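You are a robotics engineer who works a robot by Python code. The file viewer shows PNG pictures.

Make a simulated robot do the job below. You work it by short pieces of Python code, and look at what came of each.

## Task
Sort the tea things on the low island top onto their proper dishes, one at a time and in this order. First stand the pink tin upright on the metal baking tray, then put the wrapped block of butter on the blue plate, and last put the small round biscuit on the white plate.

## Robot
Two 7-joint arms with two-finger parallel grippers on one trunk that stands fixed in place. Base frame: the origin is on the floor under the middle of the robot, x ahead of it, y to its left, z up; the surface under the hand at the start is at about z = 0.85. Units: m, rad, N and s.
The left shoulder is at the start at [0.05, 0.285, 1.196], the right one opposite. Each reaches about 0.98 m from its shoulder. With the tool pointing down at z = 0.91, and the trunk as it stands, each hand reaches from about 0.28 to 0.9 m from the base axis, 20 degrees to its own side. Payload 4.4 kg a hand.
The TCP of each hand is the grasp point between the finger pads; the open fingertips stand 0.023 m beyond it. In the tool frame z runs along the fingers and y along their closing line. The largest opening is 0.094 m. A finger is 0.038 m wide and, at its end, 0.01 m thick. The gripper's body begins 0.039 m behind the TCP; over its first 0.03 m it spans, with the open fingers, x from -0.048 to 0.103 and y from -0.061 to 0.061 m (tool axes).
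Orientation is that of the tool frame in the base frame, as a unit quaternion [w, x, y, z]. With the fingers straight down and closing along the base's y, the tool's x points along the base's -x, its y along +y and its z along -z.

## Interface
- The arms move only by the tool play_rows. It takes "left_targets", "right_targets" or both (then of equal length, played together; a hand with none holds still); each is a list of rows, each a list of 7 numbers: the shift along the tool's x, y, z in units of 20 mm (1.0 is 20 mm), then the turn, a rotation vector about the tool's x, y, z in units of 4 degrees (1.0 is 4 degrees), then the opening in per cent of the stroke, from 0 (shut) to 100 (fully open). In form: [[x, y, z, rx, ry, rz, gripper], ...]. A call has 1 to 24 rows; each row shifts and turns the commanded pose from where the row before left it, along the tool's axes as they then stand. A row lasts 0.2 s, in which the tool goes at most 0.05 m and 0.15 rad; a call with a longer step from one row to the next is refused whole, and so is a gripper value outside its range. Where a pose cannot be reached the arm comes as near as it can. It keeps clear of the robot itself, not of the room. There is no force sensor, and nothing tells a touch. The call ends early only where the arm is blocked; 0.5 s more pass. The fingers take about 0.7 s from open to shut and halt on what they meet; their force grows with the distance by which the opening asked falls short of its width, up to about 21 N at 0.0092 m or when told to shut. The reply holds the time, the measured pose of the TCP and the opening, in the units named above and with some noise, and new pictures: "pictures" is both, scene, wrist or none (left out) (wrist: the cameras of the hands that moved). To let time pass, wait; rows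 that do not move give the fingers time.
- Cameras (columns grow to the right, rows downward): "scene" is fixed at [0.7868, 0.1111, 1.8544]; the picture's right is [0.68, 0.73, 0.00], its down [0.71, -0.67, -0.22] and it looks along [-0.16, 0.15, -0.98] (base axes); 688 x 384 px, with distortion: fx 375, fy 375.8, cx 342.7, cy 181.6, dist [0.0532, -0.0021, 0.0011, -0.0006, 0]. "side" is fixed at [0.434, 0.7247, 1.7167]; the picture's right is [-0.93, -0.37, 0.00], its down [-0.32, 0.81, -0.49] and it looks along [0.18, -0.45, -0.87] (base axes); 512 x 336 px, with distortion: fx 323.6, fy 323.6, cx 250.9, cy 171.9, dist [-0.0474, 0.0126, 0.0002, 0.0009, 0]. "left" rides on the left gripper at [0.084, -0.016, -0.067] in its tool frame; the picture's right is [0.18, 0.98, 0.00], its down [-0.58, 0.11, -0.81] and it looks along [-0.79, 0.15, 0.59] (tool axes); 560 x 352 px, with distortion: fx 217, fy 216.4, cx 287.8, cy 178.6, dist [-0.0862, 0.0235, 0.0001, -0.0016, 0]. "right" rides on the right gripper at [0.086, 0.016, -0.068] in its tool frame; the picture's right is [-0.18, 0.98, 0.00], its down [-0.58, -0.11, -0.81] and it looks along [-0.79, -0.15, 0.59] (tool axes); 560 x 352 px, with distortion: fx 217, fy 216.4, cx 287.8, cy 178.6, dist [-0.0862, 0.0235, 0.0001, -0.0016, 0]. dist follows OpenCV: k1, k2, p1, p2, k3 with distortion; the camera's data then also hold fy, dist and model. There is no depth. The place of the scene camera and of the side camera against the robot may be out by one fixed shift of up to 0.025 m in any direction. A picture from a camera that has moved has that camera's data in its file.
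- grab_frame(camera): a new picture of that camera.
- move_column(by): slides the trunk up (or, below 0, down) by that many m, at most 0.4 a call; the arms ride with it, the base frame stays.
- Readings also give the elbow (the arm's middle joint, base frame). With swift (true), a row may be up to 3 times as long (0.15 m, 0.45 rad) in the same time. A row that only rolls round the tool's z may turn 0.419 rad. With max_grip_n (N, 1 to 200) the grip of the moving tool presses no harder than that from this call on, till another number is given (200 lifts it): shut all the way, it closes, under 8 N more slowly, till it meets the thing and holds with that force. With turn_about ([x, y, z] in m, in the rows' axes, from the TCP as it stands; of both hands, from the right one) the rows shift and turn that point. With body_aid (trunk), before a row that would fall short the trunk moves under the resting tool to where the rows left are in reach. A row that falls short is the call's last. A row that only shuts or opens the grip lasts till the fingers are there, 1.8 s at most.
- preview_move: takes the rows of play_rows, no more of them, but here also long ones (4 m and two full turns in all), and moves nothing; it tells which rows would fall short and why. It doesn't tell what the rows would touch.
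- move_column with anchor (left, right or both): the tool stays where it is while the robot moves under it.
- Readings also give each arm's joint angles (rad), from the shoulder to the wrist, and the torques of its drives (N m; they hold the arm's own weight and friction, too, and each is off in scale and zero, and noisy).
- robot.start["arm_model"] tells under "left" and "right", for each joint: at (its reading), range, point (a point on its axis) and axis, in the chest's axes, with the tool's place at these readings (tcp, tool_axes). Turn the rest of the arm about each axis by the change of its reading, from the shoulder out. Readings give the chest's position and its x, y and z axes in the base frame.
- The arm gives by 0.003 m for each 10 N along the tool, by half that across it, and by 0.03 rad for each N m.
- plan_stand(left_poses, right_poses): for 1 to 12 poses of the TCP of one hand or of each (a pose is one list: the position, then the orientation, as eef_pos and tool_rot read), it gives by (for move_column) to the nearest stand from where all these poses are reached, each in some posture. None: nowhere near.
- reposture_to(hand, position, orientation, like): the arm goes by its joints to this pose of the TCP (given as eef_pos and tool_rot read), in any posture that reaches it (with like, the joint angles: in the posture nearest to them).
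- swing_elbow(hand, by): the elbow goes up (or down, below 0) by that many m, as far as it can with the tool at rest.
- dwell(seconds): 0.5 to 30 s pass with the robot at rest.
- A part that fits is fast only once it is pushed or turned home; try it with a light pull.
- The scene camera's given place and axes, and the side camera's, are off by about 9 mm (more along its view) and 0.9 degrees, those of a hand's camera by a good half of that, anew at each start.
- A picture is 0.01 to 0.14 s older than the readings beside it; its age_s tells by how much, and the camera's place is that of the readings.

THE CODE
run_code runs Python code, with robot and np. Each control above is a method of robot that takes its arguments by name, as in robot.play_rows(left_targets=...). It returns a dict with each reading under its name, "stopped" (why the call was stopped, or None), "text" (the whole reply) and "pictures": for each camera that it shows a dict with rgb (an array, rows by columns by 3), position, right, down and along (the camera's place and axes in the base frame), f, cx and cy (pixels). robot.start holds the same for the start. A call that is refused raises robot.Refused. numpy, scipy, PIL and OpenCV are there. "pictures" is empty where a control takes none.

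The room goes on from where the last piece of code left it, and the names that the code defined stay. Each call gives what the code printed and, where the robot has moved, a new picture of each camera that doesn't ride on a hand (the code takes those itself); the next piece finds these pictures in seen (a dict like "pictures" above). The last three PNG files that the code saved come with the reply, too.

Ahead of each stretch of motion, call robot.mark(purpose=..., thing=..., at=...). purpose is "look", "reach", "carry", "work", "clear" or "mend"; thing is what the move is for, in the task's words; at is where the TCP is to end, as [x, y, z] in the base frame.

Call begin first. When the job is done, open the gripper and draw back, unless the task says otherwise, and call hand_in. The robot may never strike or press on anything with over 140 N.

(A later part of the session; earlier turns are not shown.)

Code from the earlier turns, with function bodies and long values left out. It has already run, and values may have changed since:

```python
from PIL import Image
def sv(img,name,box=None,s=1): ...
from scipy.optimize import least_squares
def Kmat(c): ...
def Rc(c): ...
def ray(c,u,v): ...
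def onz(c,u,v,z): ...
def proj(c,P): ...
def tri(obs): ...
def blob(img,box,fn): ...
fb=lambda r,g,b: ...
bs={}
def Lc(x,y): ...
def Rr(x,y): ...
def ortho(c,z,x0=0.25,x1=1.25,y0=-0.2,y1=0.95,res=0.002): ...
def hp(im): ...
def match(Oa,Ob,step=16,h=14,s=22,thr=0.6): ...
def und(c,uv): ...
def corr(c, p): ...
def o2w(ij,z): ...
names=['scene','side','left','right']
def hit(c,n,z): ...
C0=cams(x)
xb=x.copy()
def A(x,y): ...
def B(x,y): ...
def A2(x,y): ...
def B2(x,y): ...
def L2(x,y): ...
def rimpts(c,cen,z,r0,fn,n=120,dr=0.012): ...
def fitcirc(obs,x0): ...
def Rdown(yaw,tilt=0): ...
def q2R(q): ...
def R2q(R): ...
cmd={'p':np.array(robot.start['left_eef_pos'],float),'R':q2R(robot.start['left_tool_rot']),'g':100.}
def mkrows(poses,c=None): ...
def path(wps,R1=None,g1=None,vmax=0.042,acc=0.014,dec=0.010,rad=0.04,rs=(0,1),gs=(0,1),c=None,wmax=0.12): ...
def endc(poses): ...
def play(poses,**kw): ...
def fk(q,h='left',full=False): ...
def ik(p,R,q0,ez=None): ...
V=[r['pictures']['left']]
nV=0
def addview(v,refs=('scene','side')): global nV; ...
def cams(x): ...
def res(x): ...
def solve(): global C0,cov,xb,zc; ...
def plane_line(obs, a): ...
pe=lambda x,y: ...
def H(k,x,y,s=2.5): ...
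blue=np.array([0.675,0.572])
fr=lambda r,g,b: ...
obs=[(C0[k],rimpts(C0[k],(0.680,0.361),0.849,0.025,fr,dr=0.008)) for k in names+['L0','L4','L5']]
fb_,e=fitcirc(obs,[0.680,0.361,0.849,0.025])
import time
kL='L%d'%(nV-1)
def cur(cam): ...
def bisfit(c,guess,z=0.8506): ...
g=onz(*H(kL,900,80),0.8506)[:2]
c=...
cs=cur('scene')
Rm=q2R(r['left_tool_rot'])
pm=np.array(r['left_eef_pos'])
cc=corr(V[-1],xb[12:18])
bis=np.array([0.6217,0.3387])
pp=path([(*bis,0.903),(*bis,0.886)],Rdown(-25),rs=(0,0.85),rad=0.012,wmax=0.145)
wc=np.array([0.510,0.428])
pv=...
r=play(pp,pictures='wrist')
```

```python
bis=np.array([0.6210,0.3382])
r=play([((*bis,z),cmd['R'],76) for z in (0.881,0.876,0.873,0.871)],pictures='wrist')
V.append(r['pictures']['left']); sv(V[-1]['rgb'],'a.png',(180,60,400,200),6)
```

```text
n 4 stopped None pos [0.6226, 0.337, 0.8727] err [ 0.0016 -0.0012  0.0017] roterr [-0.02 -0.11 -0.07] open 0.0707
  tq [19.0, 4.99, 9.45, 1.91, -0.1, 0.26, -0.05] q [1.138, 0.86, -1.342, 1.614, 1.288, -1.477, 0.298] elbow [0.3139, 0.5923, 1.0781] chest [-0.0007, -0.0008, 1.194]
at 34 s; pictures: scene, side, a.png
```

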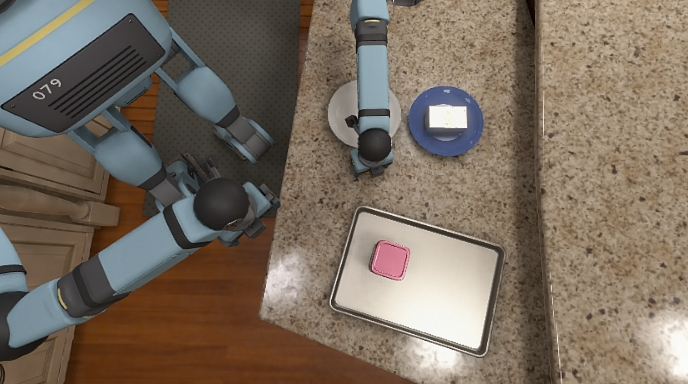

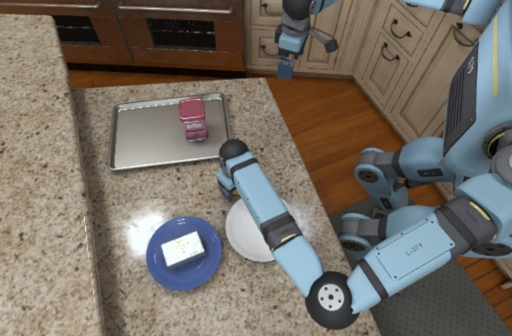

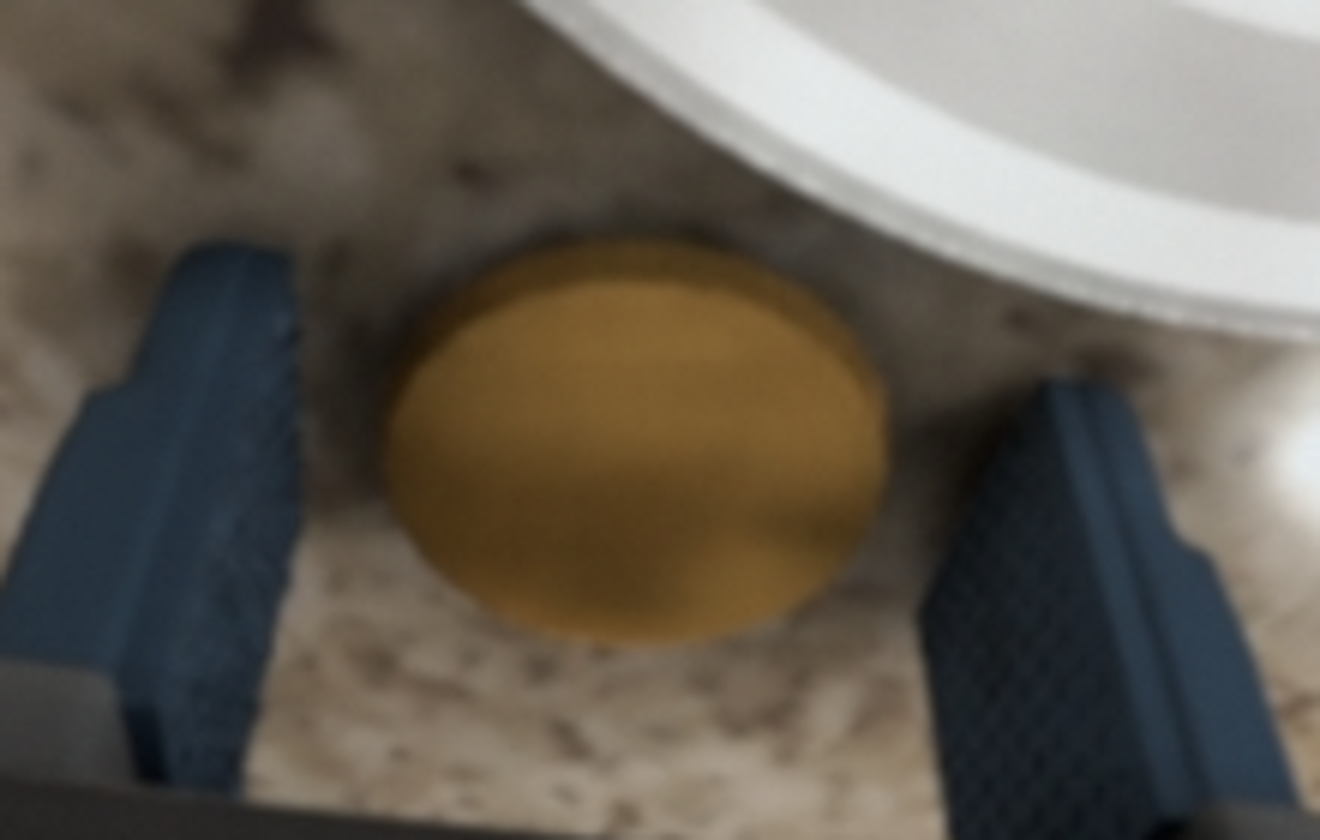

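```python
r=play([((*bis,0.8733),cmd['R'],76),((*bis,0.8733),cmd['R'],0)],max_grip_n=7,pictures='wrist')
sv(r['pictures']['left']['rgb'],'a.png',(180,60,400,200),6)
```

```text
n 2 stopped None pos [0.6221, 0.3384, 0.8749] err [0.0011 0.0002 0.0016] roterr [ 0.11 -0.02 -0.07] open 0.0507
  tq [21.21, 5.2, 10.93, 2.75, -0.06, 0.17, 0.06] q [1.14, 0.86, -1.342, 1.616, 1.288, -1.48, 0.298] elbow [0.3139, 0.5923, 1.0781] chest [-0.0004, -0.0007, 1.1939]
at 37 s; pictures: scene, side, a.png
```

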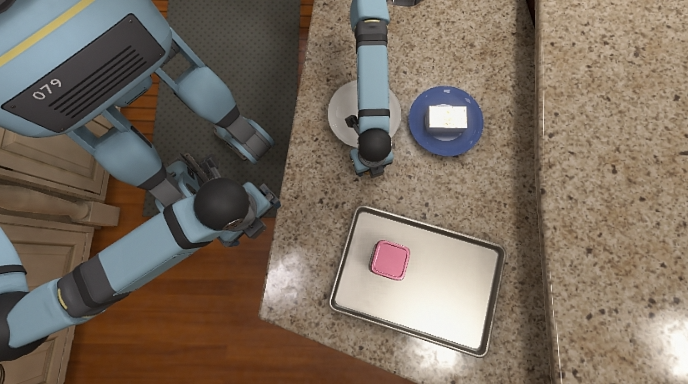

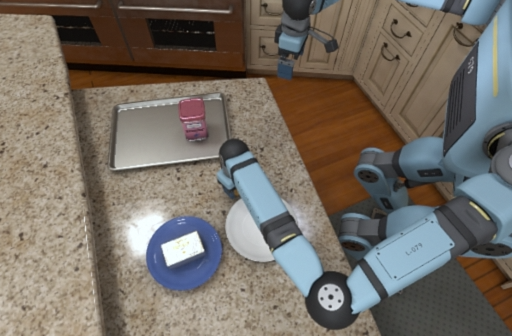

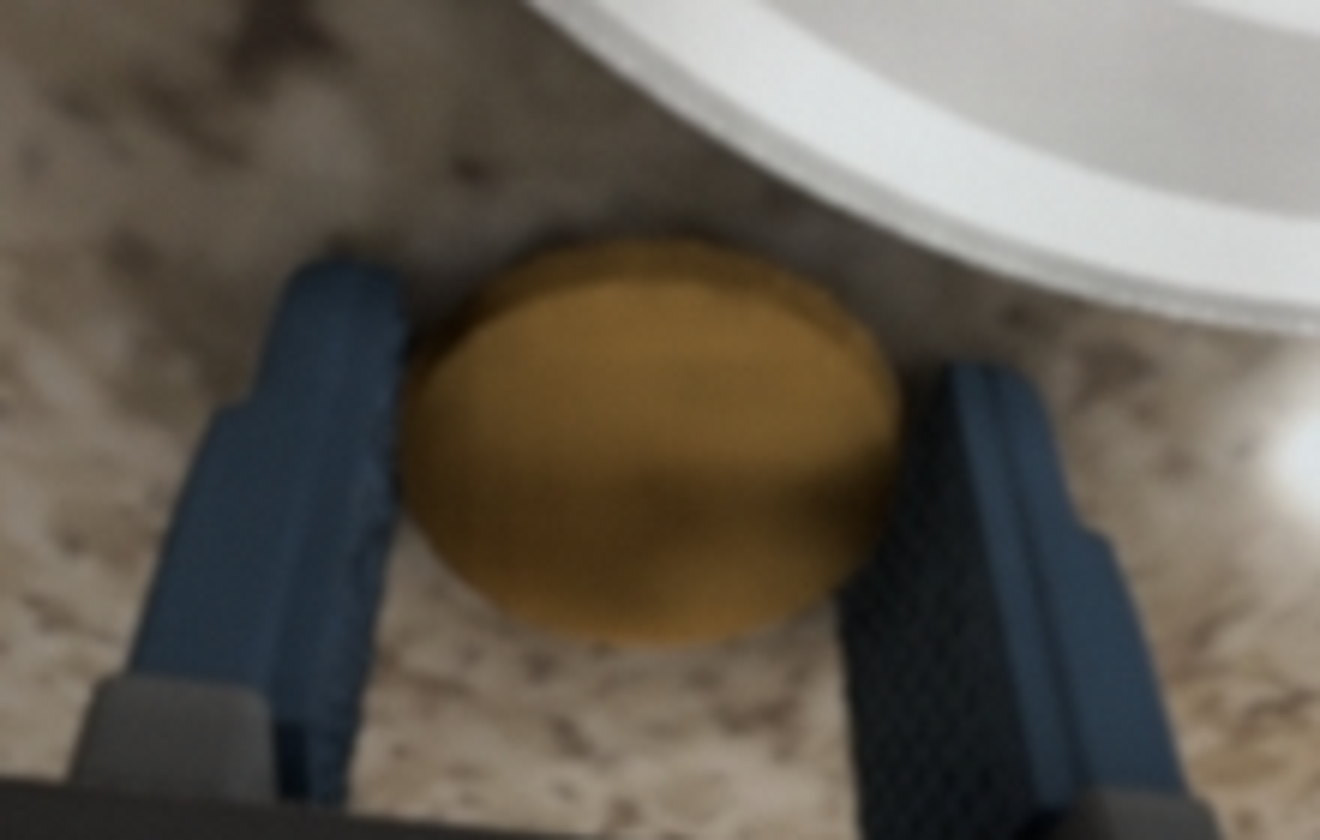

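```python
robot.mark(purpose="carry",thing="small round biscuit",at=[*wc.tolist(),0.879])
pp=path([(*bis,0.922),(*wc,0.922),(*wc,0.886)],Rdown(-25),rad=0.03,acc=0.008,dec=0.006,vmax=0.03)
pp+=[((*wc,z),Rdown(-25),0) for z in (0.883,0.881)]
r=play(pp,pictures='wrist')
sv(r['pictures']['left']['rgb'],'a.png',None,2.5)
```

```text
n 14 stopped None pos [0.5104, 0.4278, 0.8823] err [ 0.0004 -0.0002  0.0013] roterr [ 0.11 -0.02 -0.07] open 0.0507
  tq [14.21, 8.11, 9.99, 2.06, -0.13, 0.18, 0.04] q [1.037, 1.199, -1.316, 1.911, 1.309, -1.403, 0.272] elbow [0.1978, 0.6679, 1.1189] chest [0.0002, 0.0005, 1.1983]
at 40 s; pictures: scene, side, a.png
```

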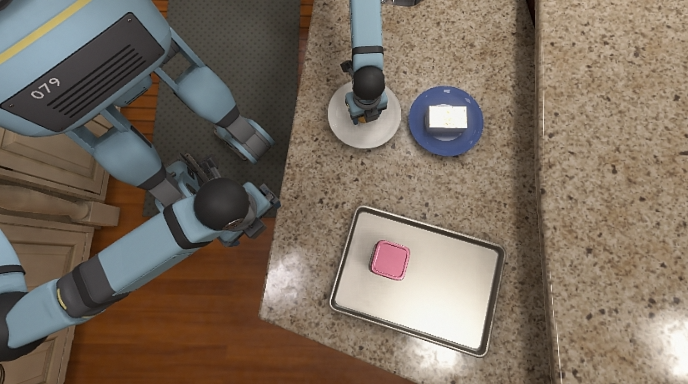

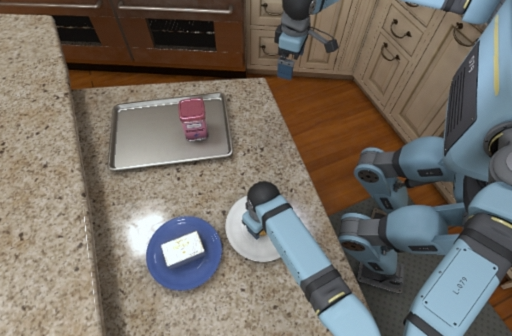

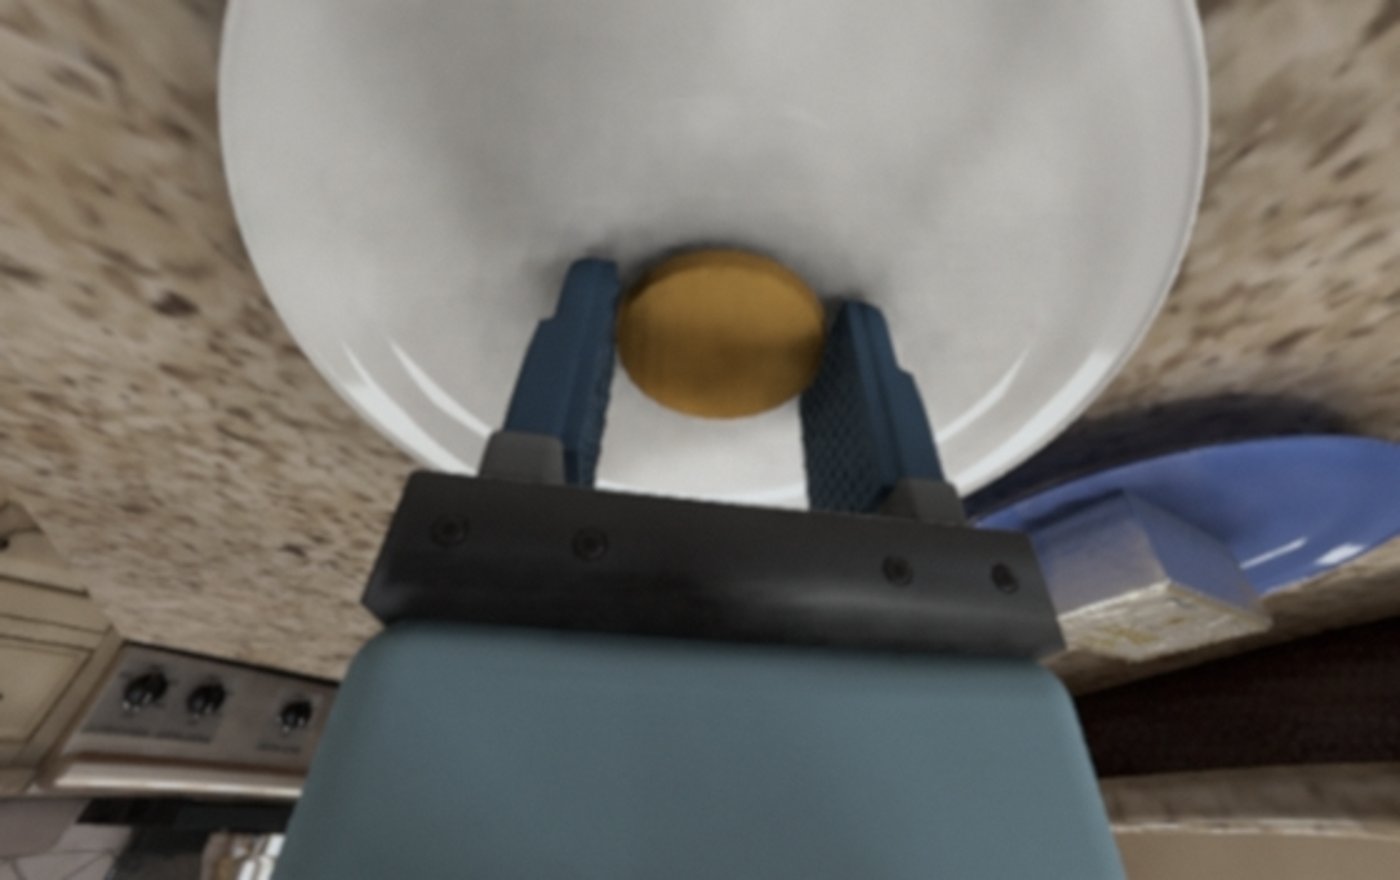

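```python
robot.mark(purpose="clear",thing="small round biscuit",at=[0.47,0.44,1.04])
r=play([(cmd['p'],cmd['R'],68)],pictures='wrist')
sv(r['pictures']['left']['rgb'],'a.png',None,2.5)
```

```text
n 1 stopped None pos [0.5104, 0.4277, 0.8822] err [ 0.0004 -0.0003  0.0012] roterr [ 0.11 -0.02 -0.07] open 0.0641
  tq [14.96, 8.72, 10.57, 2.47, -0.05, 0.14, 0.0] q [1.037, 1.199, -1.316, 1.911, 1.309, -1.403, 0.272] elbow [0.1978, 0.6679, 1.1189] chest [0.0002, 0.0005, 1.1983]
at 40 s; pictures: scene, side, a.png
```

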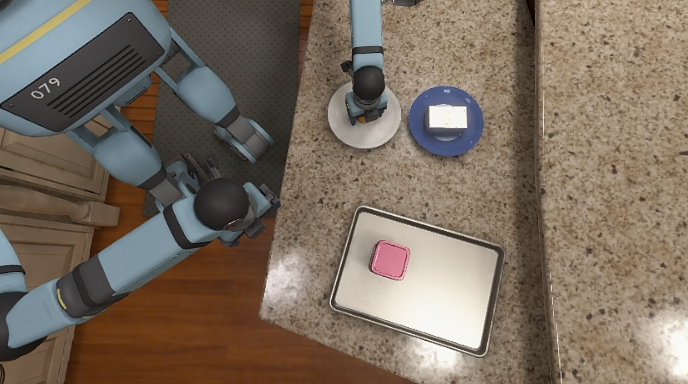

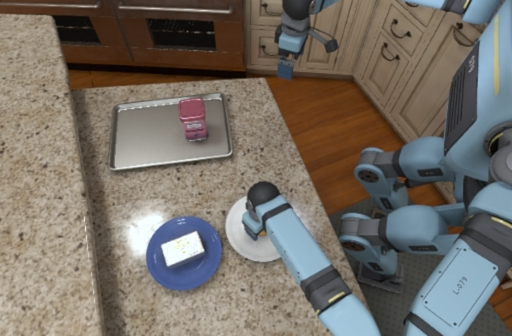

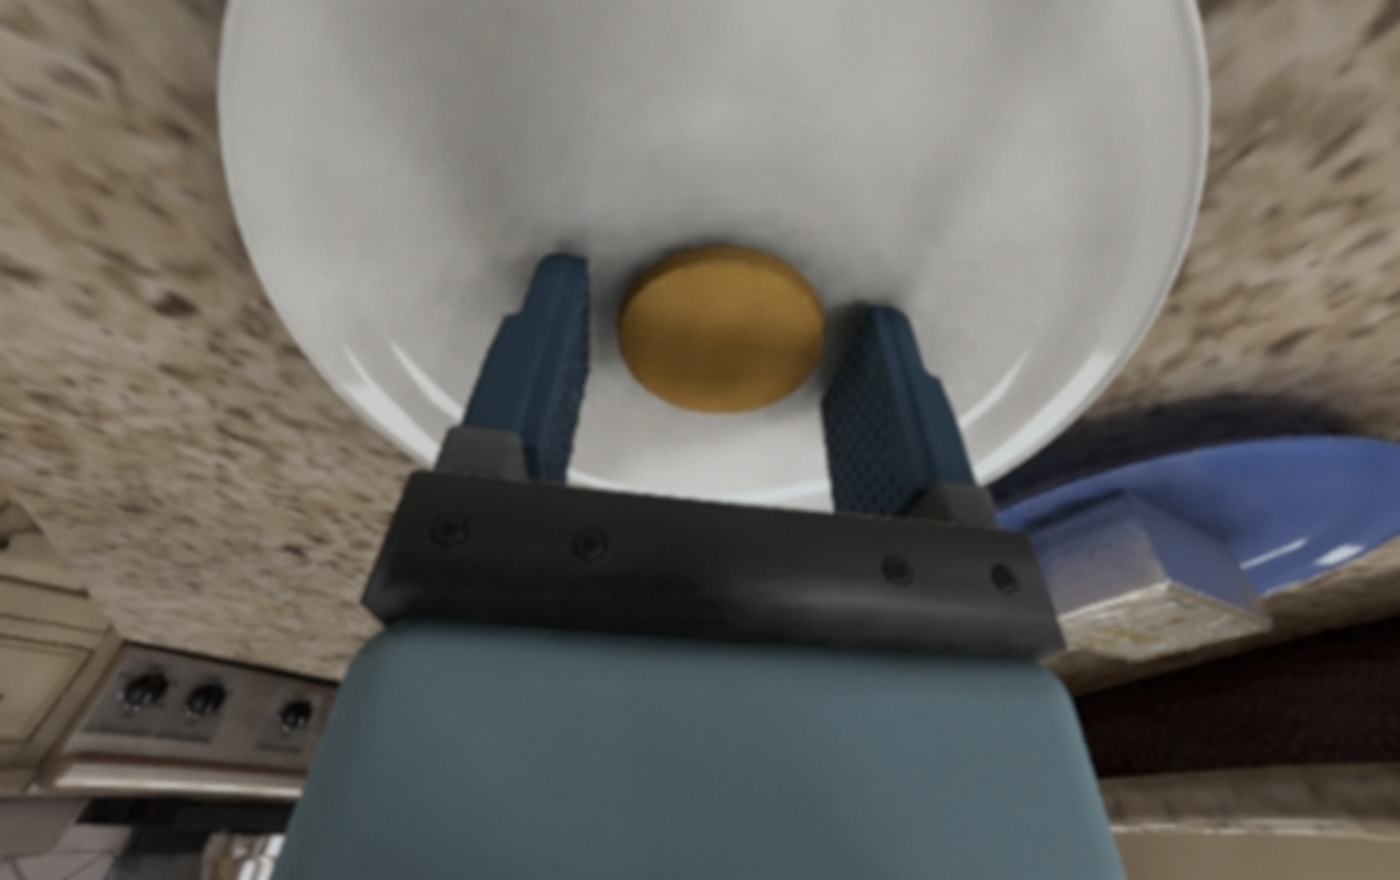

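```python
pp=path([(*wc,0.96),(0.45,0.44,1.04)],None,g1=100,gs=(0.15,0.7),rad=0.04)
pv=robot.preview_move(left_targets=mkrows(pp))['text']; print(pv); assert 'every row' in pv
robot.mark(purpose="clear",thing="small round biscuit",at=[0.45,0.44,1.04])
r=play(pp,pictures='wrist')
cs=cur('scene'); cd=cur('side')
sv(cs['rgb'],'a.png',(300,50,540,370),3.5); sv(cd['rgb'],'b.png',(90,70,330,310),4); sv(r['pictures']['left']['rgb'],'c.png',None,2)
print('biscuit',bisfit(cs,wc,0.857))
for nm,cen,fn in [('blue',(0.675,0.572),lambda r,g,b:b-r),('white',(0.510,0.428),lambda r,g,b:b-0.75*r)]:
    print(nm,fitcirc([(c,rimpts(c,cen,0.863,0.1,fn)) for c in (cs,cd)],[*cen,0.863,0.1]))
```

```text
every row is in reach
n 8 stopped None pos [0.45, 0.4409, 1.0394] err [ 0.      0.0009 -0.0006] roterr [ 0.09 -0.14 -0.07] open 0.094
  tq [11.57, 6.62, 10.04, 0.4, -0.04, 0.12, -0.05] q [1.189, 1.384, -1.14, 2.142, 1.539, -1.651, 0.304] elbow [0.1424, 0.6957, 1.1702] chest [0.0001, 0.0005, 1.1983]
biscuit (array([0.5102, 0.4284, 0.0249]), 120, np.float64(0.0003746652761107746))
blue (array([0.6747, 0.5718, 0.8625, 0.0993]), np.float64(0.00032244994811931466))
white (array([0.51  , 0.4278, 0.8633, 0.0995]), np.float64(0.00032630980022082395))
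at 42 s; pictures: scene, side, a.png, b.png, c.png
```

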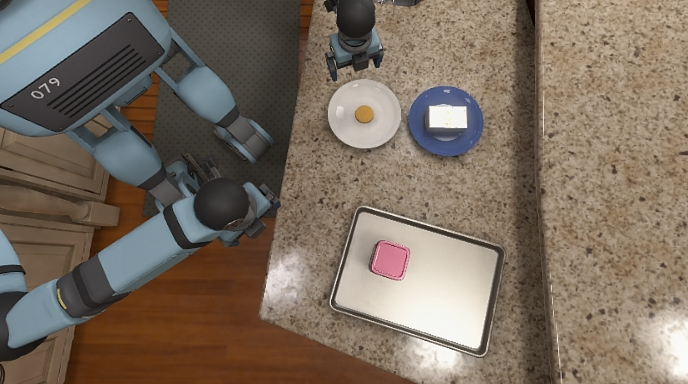

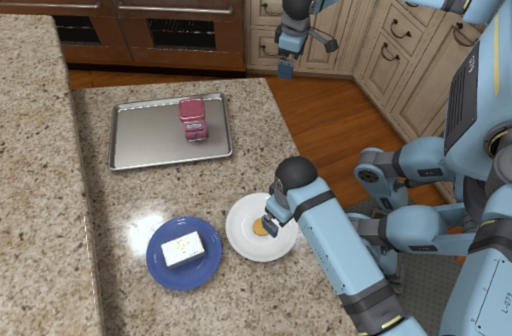

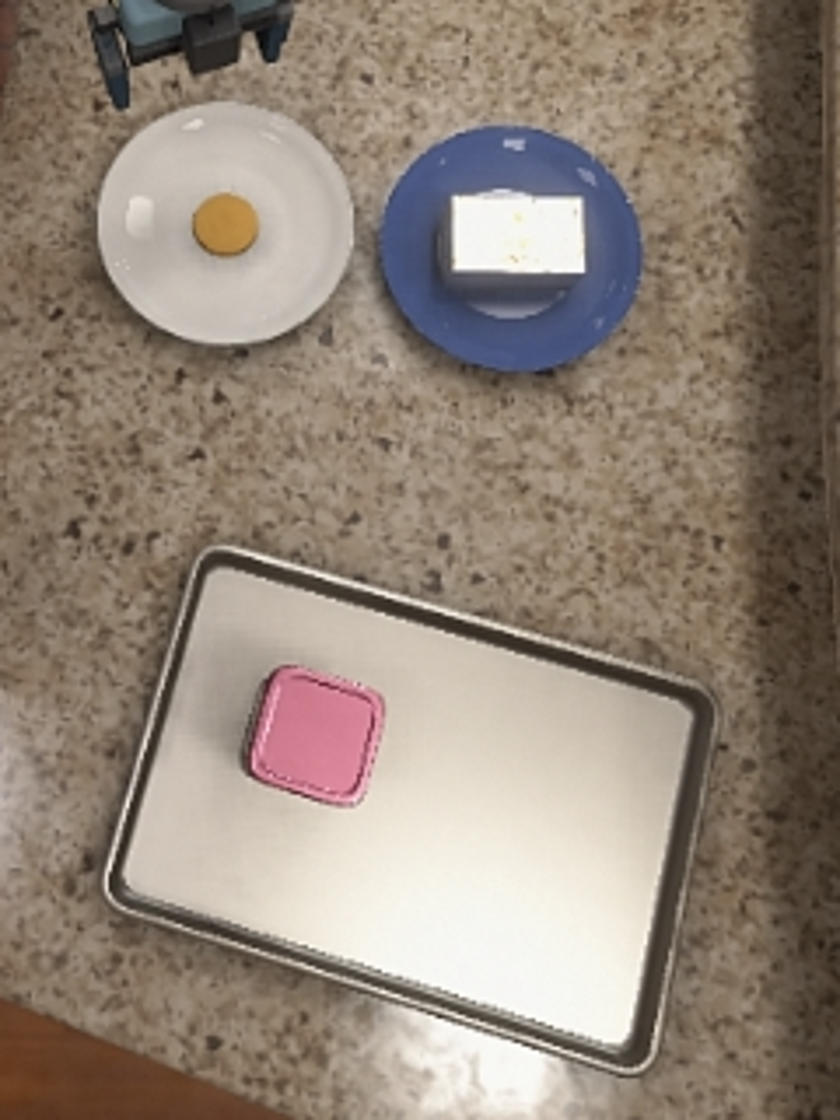

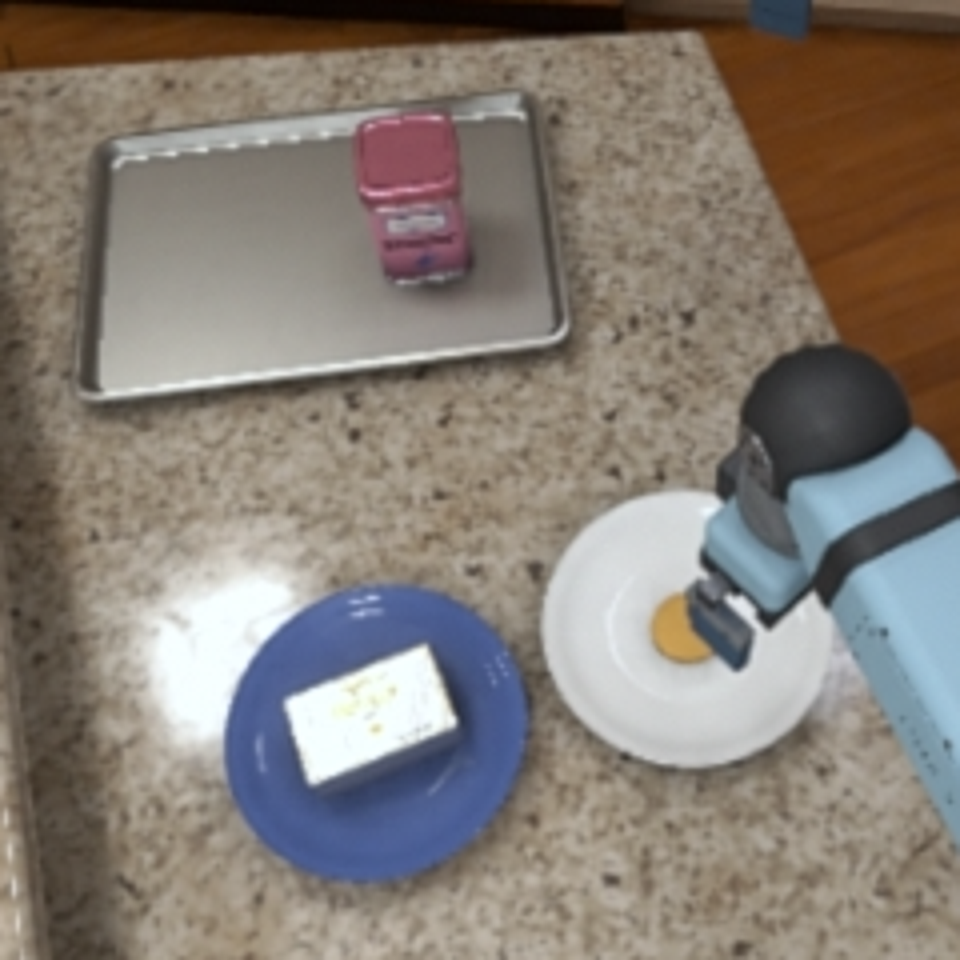

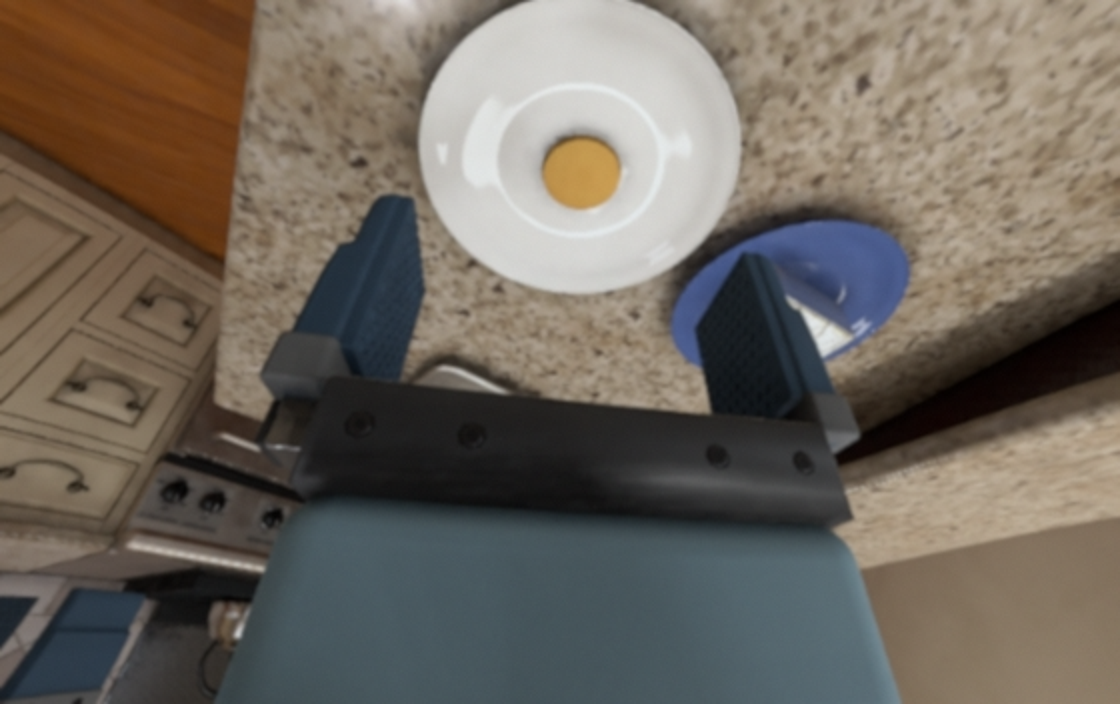

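Request:
hand_in()

```text
Handed in.
```

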